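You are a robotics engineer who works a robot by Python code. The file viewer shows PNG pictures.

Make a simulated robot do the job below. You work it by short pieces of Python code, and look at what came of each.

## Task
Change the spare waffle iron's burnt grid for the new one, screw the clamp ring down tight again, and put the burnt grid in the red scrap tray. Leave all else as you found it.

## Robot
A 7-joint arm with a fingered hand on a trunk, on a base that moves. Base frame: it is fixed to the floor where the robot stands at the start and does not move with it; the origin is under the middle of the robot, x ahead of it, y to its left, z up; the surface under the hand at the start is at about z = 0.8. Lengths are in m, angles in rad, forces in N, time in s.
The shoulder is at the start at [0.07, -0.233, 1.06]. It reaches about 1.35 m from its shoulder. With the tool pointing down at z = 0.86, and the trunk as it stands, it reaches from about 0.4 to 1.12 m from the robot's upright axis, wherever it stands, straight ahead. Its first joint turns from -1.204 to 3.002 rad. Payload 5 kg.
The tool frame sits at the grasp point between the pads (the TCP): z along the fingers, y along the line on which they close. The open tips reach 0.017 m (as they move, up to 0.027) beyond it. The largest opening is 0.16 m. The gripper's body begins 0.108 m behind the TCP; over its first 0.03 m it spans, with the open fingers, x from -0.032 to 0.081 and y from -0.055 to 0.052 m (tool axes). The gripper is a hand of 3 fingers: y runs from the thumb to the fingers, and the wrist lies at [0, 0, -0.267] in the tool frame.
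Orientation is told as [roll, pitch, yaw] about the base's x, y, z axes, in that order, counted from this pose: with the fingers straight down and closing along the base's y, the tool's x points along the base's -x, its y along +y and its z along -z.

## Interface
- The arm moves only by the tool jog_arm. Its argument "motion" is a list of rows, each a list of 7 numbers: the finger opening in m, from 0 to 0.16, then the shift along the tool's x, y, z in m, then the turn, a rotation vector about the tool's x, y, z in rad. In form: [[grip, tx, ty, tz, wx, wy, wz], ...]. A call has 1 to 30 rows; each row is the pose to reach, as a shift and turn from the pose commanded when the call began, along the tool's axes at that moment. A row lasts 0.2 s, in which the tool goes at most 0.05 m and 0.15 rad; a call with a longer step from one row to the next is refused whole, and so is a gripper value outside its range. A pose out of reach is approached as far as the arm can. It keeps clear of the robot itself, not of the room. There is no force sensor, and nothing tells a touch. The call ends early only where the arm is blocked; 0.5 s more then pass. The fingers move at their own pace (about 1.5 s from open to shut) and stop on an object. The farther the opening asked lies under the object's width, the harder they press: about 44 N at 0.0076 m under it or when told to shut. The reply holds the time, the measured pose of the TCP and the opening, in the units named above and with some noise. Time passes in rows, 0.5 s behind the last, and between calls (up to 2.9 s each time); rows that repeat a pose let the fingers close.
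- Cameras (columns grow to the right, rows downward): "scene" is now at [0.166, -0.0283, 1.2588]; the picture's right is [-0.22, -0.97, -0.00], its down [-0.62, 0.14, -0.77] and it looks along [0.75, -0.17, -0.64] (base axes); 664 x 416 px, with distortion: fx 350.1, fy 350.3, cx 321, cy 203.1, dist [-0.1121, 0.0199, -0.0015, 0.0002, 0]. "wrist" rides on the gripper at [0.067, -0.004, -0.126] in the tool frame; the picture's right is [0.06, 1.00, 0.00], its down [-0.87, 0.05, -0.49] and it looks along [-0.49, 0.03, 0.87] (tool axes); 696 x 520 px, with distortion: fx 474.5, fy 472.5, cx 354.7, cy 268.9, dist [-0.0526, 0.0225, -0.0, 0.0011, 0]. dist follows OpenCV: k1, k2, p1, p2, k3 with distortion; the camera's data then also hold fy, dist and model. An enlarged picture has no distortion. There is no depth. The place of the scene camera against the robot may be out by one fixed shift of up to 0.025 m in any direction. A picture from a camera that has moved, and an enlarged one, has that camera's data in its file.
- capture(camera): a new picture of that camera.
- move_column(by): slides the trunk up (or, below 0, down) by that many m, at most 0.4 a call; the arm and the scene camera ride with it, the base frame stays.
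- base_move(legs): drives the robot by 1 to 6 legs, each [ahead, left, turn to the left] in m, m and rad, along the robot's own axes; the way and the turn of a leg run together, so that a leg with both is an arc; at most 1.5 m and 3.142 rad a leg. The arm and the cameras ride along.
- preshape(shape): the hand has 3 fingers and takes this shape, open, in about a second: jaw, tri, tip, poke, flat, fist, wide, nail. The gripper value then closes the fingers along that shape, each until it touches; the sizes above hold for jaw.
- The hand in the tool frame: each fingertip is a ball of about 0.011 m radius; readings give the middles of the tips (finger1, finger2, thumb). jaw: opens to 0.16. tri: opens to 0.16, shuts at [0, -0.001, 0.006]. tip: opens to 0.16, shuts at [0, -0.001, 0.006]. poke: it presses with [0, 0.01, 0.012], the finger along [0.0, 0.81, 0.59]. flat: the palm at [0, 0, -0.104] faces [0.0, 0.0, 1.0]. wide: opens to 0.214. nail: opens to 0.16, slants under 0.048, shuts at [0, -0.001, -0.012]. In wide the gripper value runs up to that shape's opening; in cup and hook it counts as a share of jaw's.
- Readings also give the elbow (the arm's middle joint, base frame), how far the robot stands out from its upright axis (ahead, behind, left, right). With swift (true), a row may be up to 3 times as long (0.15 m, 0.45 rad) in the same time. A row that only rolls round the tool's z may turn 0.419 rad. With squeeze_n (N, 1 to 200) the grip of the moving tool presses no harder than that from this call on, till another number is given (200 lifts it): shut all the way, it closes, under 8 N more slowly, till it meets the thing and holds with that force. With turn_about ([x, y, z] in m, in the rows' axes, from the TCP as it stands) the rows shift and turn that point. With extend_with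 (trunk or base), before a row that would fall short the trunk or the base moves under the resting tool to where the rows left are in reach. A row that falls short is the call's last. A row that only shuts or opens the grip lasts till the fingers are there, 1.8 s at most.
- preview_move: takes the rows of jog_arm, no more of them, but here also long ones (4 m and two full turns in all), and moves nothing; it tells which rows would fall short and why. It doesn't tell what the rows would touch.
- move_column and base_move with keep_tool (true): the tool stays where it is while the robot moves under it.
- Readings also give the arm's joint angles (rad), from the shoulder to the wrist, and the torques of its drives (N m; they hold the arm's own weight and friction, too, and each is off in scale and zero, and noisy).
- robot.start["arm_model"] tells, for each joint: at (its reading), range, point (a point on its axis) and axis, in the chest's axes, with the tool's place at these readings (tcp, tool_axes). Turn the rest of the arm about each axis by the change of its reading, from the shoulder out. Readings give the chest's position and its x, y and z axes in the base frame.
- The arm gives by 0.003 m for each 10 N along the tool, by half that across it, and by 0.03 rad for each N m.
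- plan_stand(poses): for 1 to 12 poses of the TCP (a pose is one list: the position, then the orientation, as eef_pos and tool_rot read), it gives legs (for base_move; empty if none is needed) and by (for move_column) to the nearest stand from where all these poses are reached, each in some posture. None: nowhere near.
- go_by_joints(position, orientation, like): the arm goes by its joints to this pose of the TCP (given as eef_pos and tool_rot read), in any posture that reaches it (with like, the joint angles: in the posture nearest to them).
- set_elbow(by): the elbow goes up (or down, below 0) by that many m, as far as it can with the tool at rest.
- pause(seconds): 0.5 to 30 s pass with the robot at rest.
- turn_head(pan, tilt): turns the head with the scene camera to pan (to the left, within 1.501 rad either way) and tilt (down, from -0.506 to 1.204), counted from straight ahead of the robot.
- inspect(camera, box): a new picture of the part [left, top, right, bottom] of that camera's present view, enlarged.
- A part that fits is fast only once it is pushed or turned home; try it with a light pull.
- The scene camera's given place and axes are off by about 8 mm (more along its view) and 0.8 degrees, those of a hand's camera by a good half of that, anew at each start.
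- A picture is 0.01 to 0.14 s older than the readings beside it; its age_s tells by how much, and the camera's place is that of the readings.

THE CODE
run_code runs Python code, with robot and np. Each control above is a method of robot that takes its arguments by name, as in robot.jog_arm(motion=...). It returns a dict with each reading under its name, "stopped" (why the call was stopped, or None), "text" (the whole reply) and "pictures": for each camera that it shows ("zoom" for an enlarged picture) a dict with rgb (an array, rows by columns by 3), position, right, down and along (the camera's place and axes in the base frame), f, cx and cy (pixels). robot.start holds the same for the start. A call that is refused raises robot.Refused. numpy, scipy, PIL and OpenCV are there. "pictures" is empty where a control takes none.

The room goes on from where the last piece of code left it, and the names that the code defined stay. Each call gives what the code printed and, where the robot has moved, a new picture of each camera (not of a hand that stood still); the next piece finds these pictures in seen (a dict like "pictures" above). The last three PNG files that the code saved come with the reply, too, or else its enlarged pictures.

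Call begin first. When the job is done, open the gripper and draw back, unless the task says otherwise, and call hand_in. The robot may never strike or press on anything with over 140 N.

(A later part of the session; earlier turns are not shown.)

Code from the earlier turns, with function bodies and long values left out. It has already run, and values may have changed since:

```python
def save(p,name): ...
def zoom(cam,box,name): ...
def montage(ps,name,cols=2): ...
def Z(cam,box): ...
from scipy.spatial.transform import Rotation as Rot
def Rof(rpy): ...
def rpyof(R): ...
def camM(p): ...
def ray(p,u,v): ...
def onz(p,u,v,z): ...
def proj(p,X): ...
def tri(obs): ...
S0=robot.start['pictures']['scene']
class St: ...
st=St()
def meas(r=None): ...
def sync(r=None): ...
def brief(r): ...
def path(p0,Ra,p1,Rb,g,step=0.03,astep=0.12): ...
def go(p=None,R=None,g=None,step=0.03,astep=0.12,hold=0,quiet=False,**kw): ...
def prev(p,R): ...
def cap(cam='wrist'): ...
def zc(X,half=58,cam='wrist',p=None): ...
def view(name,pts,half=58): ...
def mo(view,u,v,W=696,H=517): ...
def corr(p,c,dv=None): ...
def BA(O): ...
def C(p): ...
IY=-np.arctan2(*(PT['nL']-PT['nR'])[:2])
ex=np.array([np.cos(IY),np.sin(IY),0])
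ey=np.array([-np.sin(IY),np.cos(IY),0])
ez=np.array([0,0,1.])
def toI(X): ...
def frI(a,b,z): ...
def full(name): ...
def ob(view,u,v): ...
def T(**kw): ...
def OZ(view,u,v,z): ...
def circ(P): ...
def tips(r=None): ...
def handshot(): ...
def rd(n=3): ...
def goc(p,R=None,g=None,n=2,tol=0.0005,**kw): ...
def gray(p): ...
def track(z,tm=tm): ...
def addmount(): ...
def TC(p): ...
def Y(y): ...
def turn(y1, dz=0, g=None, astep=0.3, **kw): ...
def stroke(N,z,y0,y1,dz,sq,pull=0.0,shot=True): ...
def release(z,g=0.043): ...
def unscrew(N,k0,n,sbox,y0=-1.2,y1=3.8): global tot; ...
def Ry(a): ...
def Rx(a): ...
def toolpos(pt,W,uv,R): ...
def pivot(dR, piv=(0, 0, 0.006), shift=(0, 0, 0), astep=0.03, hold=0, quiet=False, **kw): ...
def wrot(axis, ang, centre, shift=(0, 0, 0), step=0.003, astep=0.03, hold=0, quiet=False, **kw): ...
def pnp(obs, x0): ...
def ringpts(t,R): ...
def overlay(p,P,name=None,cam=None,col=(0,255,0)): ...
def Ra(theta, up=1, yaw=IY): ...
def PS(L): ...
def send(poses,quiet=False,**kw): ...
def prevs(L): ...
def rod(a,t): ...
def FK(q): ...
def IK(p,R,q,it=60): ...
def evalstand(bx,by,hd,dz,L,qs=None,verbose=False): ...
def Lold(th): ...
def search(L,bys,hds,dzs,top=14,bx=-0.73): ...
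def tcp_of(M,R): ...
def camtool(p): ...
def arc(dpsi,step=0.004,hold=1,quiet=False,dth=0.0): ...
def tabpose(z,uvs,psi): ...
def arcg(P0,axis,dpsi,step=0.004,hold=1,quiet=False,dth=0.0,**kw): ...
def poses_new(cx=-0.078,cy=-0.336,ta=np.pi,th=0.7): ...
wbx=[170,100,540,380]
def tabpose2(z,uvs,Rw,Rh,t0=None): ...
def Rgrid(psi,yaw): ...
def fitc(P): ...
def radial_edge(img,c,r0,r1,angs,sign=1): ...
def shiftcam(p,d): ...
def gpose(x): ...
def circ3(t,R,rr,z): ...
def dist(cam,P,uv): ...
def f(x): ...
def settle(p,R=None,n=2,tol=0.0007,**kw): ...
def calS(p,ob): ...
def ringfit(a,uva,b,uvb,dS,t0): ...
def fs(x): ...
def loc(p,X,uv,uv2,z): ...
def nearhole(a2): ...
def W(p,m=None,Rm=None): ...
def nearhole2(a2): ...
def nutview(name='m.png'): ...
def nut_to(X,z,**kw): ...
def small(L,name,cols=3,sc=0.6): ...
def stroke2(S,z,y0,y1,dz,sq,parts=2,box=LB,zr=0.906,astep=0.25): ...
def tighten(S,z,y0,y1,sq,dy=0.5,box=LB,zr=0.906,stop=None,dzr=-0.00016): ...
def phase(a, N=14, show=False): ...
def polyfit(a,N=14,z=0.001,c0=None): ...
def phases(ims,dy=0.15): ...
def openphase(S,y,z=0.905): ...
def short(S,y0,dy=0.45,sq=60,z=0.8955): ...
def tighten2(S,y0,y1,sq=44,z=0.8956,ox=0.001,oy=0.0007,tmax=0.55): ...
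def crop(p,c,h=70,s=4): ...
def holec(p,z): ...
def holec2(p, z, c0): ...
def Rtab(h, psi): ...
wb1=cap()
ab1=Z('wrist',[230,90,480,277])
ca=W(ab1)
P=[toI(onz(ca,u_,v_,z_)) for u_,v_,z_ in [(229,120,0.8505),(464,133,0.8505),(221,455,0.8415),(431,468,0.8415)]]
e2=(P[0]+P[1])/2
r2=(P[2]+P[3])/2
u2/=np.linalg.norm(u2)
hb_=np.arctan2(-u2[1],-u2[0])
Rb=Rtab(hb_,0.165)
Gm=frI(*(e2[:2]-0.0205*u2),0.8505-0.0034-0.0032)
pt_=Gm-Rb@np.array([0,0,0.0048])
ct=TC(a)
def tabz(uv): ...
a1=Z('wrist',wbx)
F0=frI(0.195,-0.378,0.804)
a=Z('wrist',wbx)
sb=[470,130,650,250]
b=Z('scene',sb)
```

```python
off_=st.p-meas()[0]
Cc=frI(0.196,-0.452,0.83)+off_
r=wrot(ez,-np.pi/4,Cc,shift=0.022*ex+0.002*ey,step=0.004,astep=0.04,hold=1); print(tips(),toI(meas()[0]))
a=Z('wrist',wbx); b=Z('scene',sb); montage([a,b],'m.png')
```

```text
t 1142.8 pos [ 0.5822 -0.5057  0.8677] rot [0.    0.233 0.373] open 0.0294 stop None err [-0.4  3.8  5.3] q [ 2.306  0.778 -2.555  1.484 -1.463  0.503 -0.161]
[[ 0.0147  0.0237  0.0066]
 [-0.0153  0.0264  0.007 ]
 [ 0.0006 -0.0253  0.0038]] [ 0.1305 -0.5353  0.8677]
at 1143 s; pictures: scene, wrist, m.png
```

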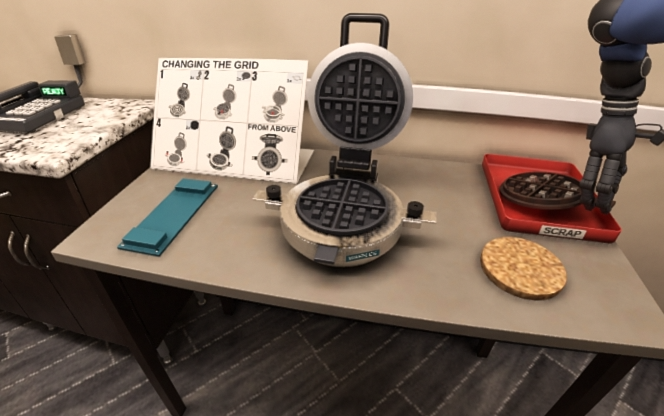

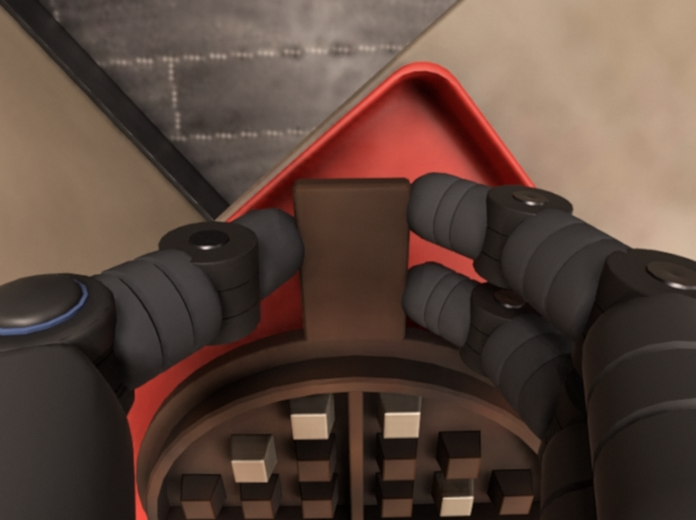

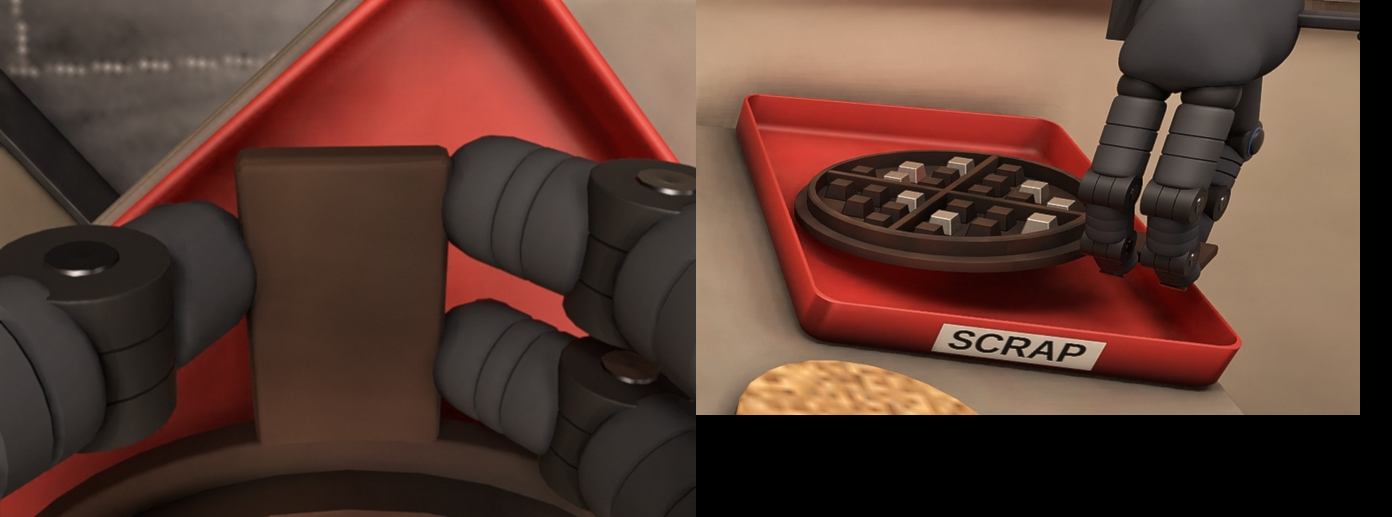

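```python
Cc=Cc+0.022*ex+0.002*ey
Q=Rot.from_rotvec(-ez*np.pi/4).as_matrix(); sh=0.028*ex-0.007*ey
print(prevs([(Cc+Q@(st.p-Cc)+sh,Q@st.R)]))
r=wrot(ez,-np.pi/4,Cc,shift=sh,step=0.004,astep=0.04,hold=1); print(tips(),toI(meas()[0]))
w=cap(); a=Z('wrist',wbx); b=Z('scene',sb); montage([a,b],'m.png')
```

```text
every row is in reach
fingertips at the last pose, as now bent (base frame): [[0.604, -0.402, 0.863], [0.631, -0.412, 0.855], [0.598, -0.453, 0.862]]
t 1147.3 pos [ 0.6096 -0.4298  0.8671] rot [ 0.002  0.236 -0.412] open 0.0295 stop None err [1.3 4.4 4.7] q [ 2.26   0.757 -2.48   1.473 -1.44   0.667  0.66 ]
[[ 0.0147  0.0237  0.0066]
 [-0.0154  0.0272  0.0065]
 [ 0.0006 -0.0253  0.0038]] [ 0.124  -0.4549  0.8671]
at 1147 s; pictures: scene, wrist, m.png
```

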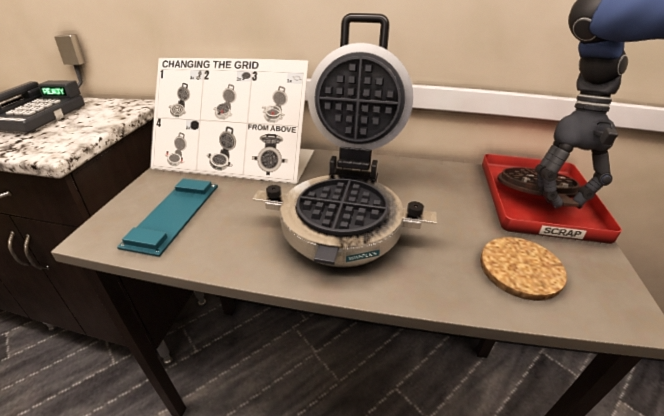

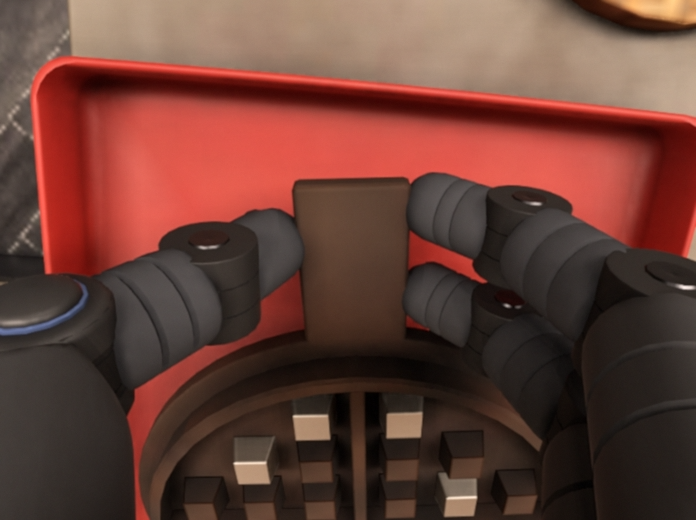

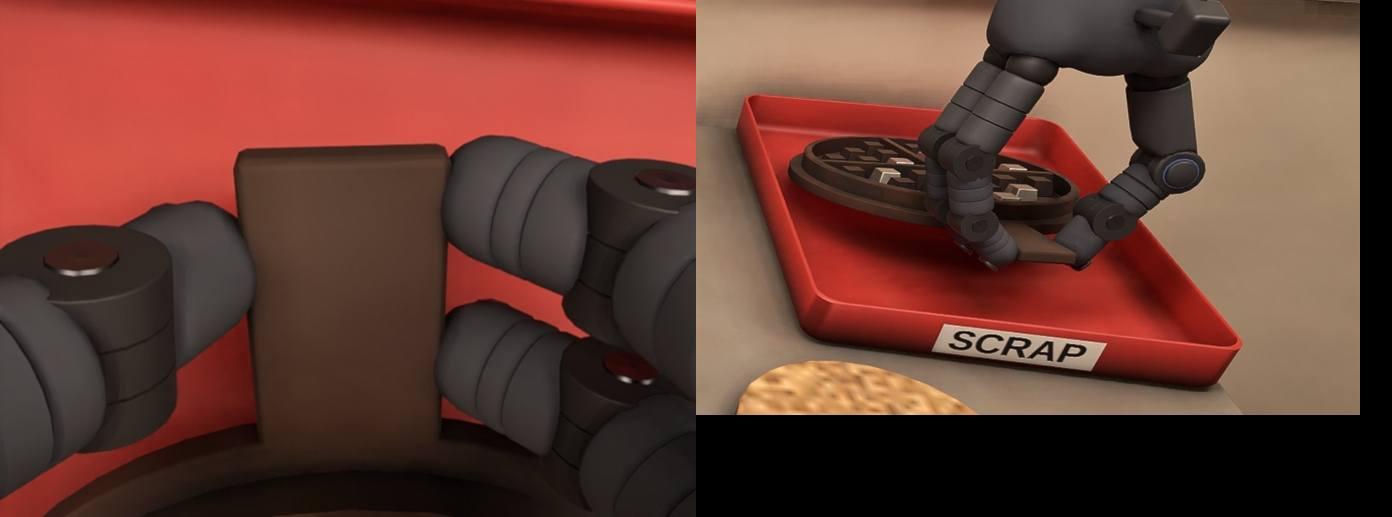

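```python
off_=st.p-meas()[0]
F1=frI(0.338,-0.437,0.804)+off_
r=wrot(ey,-0.15,F1,step=0.003,astep=0.02,hold=2); z_=meas()[0][2]; print(toI(meas()[0]))
r=wrot(ey,-(z_-0.8238)/0.222,F1,step=0.002,astep=0.02,hold=2); print(toI(meas()[0]))
a1=Z('wrist',wbx); b1=Z('scene',sb)
r=go(g=0.05,hold=2)
r=go(st.p+0.06*ez,step=0.012,hold=1)
b=Z('scene',sb); montage([a1,b1,b],'m.png')
```

```text
t 1150.2 pos [ 0.6034 -0.4281  0.8328] rot [-0.003  0.089 -0.416] open 0.029 stop None err [1.5 3.1 3. ] q [ 2.278  0.873 -2.435  1.639 -1.325  0.468  0.817]
[ 0.1177 -0.4559  0.8328]
t 1151.9 pos [ 0.6018 -0.4266  0.8264] rot [-0.002  0.048 -0.415] open 0.029 stop None err [0.9 4.2 5.6] q [ 2.292  0.89  -2.445  1.679 -1.288  0.424  0.848]
[ 0.1156 -0.4552  0.8264]
t 1153.4 pos [ 0.6018 -0.4265  0.8265] rot [-0.005  0.046 -0.422] open 0.0491 stop None err [0.9 4.3 5.7] q [ 2.292  0.89  -2.445  1.679 -1.288  0.422  0.853]
t 1154.9 pos [ 0.601  -0.4278  0.8853] rot [-0.005  0.046 -0.422] open 0.0488 stop None err [0.1 3.  4.5] q [ 2.358  0.876 -2.433  1.66  -1.361  0.475  0.822]
at 1155 s; pictures: scene, wrist, m.png
```

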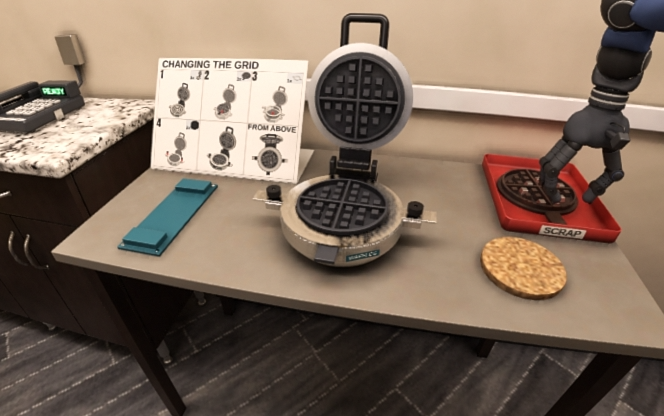

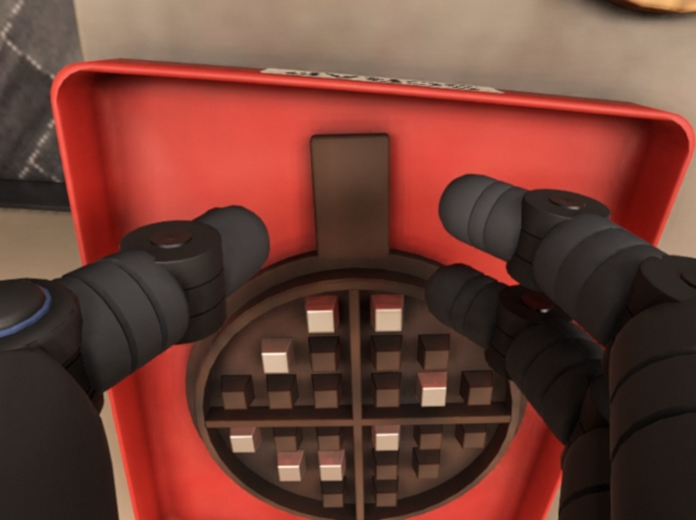

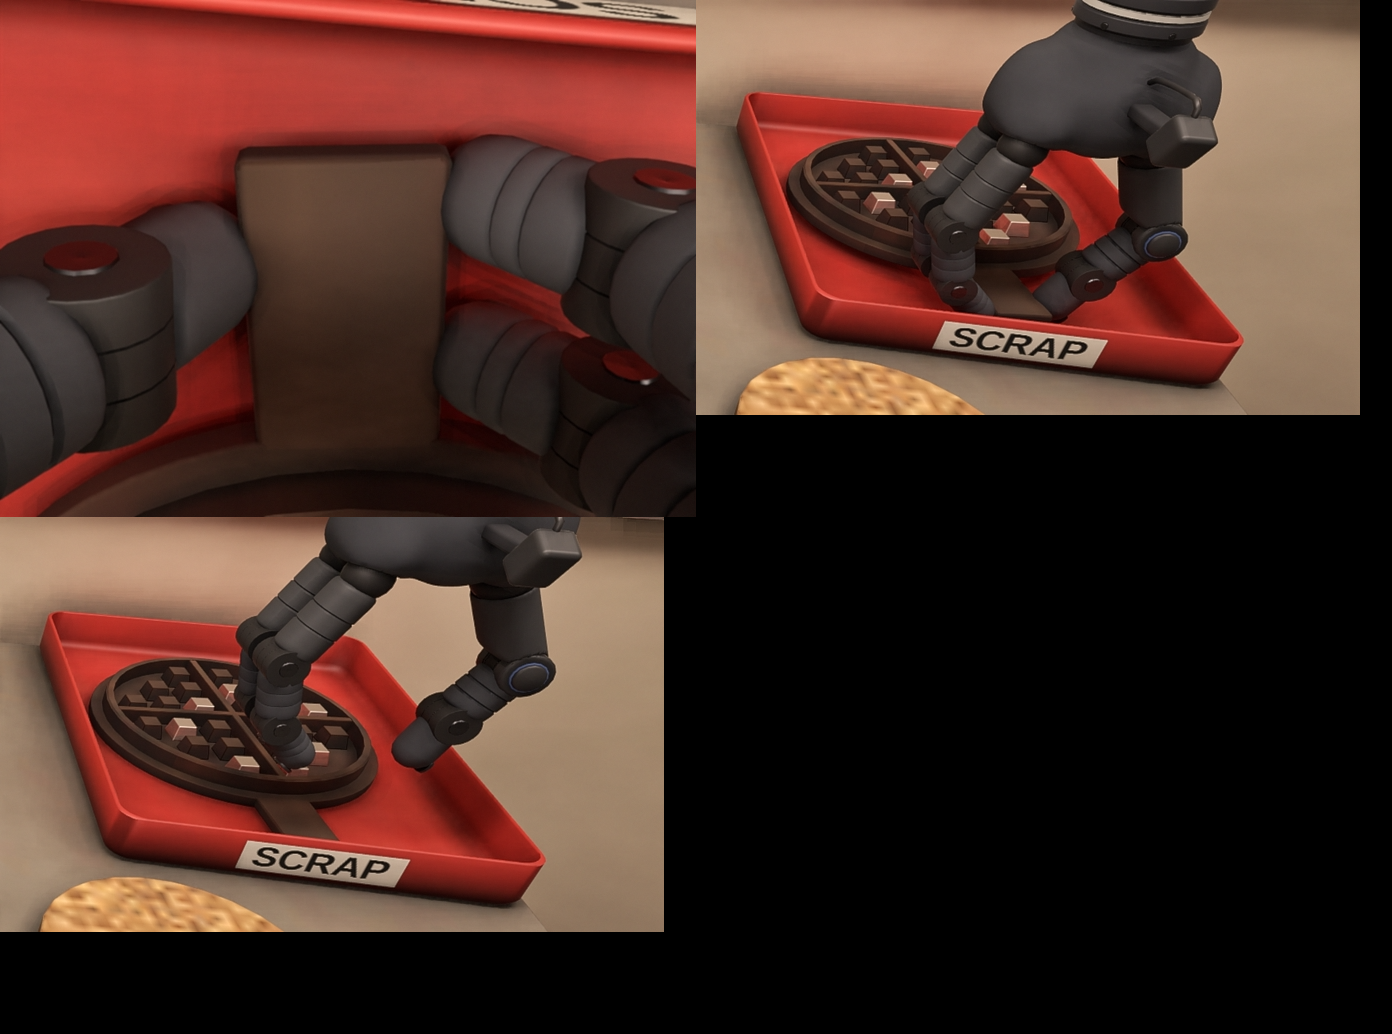

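```python
r=go(frI(0.08,-0.42,1.0),Y(IY),g=0.14,step=0.025,hold=1)
r=go(frI(0.02,-0.38,1.08),step=0.025,hold=2); wt=cap()
r=go(frI(-0.03,-0.02,1.08),step=0.03,hold=2); wi=cap()
r=go(frI(-0.14,-0.42,1.12),g=0.12,step=0.03,hold=2)
sf=cap('scene'); zi=Z('scene',[240,5,450,275])
montage([wt,wi,S0,sf],'m.png'); save(zi,'c.png')
```

```text
t 1157.3 pos [ 0.5865 -0.3776  1.0048] rot [-0.007 -0.002 -0.422] open 0.139 stop None err [2.6 2.2 4.8] q [ 2.546  0.819 -2.438  1.731 -1.426  0.574  0.881]
t 1159.1 pos [ 0.546  -0.315   1.0852] rot [-0.007 -0.004 -0.422] open 0.139 stop None err [0.1 3.6 5.2] q [ 2.693  0.768 -2.431  1.824 -1.466  0.693  0.96 ]
t 1162.2 pos [0.6482 0.0333 1.0828] rot [-0.003  0.001 -0.422] open 0.139 stop None err [-1.1  3.5  2.8] q [ 2.468  0.351 -2.072  1.773 -1.278  0.78   1.532]
SHORT 0.0535 0.006 time: 1165.4
eef_pos: [0.4139, -0.2447, 1.1193]
tool_rot: [-0.003, 0.003, -0.422]
opening: 0.1176
shape: jaw
fingertips: [[0.0154, 0.0701, 0.0063], [-0.0146, 0.0702, 0.0065], [0.0, -0.0718, 0.0061]]
joint angles: [2.958, 0.824, -2.45, 2.121, -1.463, 0.824, 1.147]
joint torques: [22.15, -19.9, 7.6, -13.89, -0.85, -0.3, -0.26]
elbow: [0.0101, -0.4202, 1.4577]
out of reach, approached as far as the a
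Traceback (most recent call last):
  File "code181", line 5, in <module>
    r=go(frI(-0.14,-0.42,1.12),g=0.12,step=0.03,hold=2)
  File "code4", line 33, in go
    return send(P,quiet=quiet,**kw)
  File "code68", line 9, in send
    print('SHORT',round(e,4),round(ea,3),r['text'][:400]); sync(r); raise RuntimeError('move fell short')
                                                                    ^^^^^^^^^^^^^^^^^^^^^^^^^^^^^^^^^^^^^
RuntimeError: move fell short
at 1165 s; pictures: scene, wrist
```

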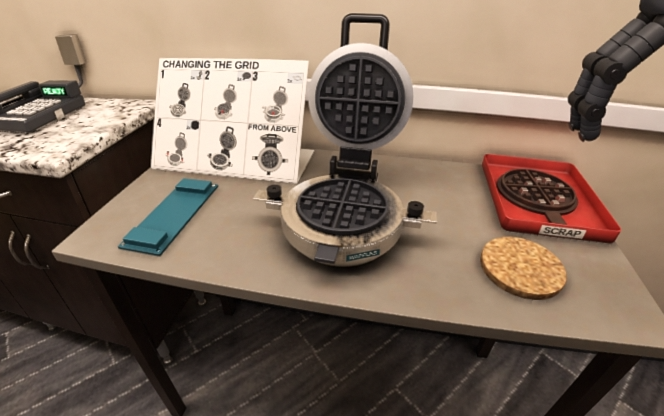

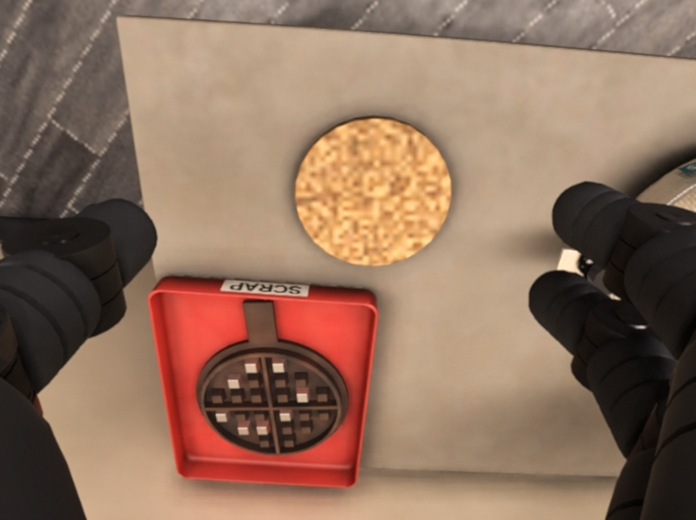

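```python
w=seen['wrist']; cw=C(w)
print('pad',fitc([toI(onz(cw,u_,v_,0.816)) for u_,v_ in [(295,195),(452,190),(373,266),(373,119),(318,246),(428,245)]]))
print('tray front rim',toI(onz(cw,200,280,0.836)),toI(onz(cw,350,288,0.836)),'sides',toI(onz(cw,160,360,0.836)),toI(onz(cw,372,360,0.836)))
sf=cap('scene'); zi=Z('scene',[240,160,450,291])
montage([wi,zi,S0,sf],'m.png')
```

```text
pad (array([-0.0355, -0.3435]), np.float64(0.07477694151449066), np.float64(0.0002696048522270648))
tray front rim [ 0.0555 -0.5112  0.836 ] [ 0.0545 -0.36    0.836 ] sides [ 0.164  -0.5665  0.836 ] [ 0.1468 -0.3298  0.836 ]
at 1165 s; pictures: m.png
```

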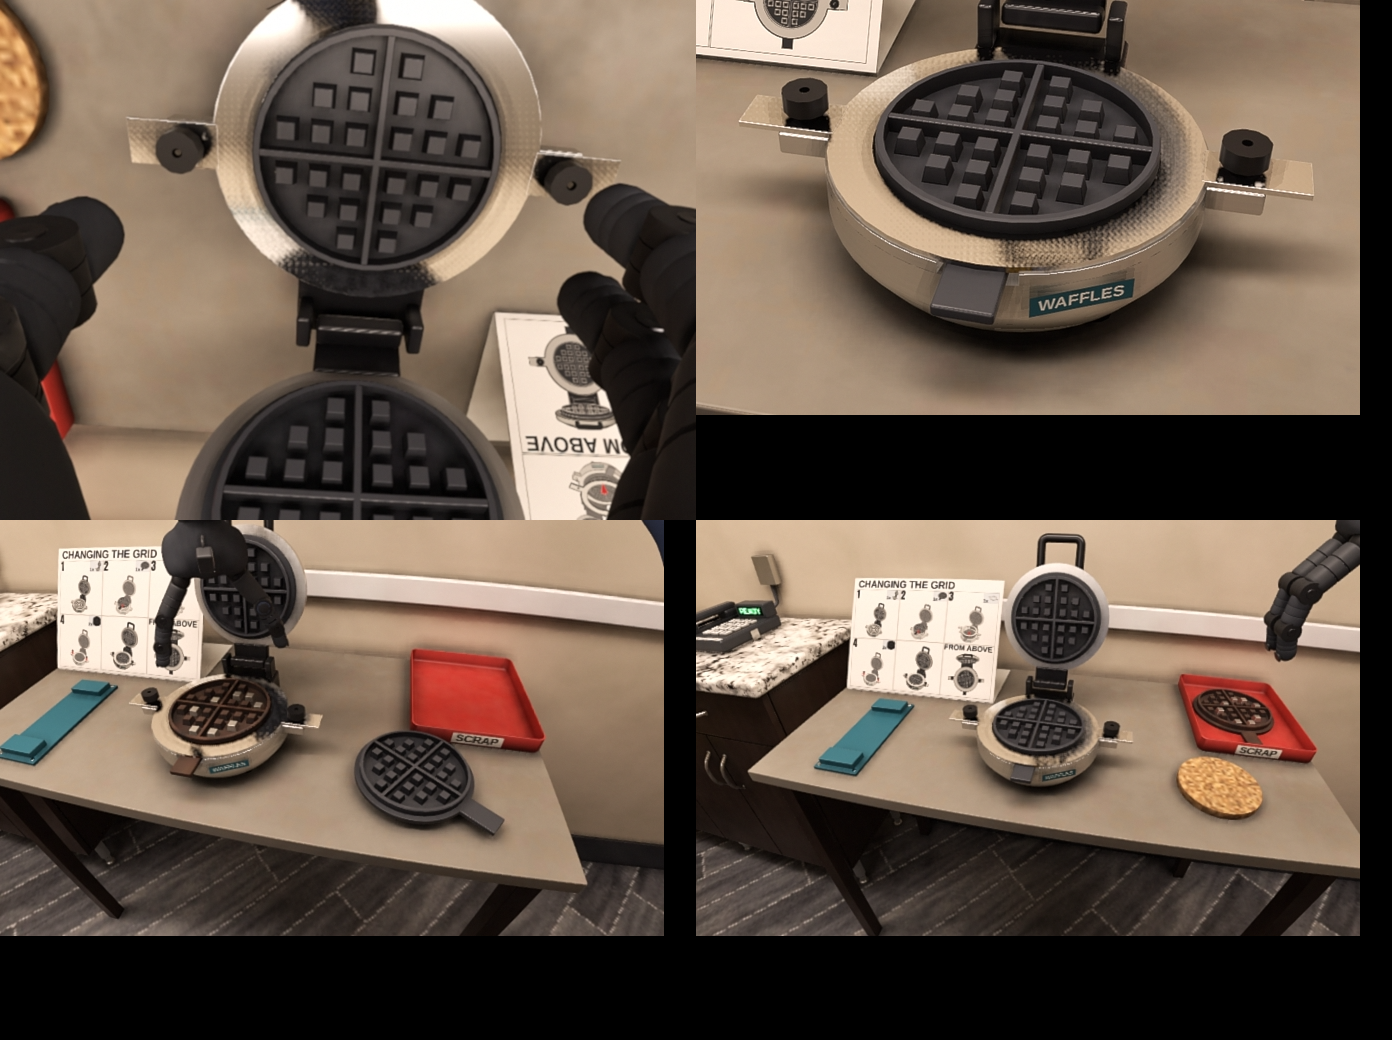

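Request:
hand_in()

```text
Handed in.
```

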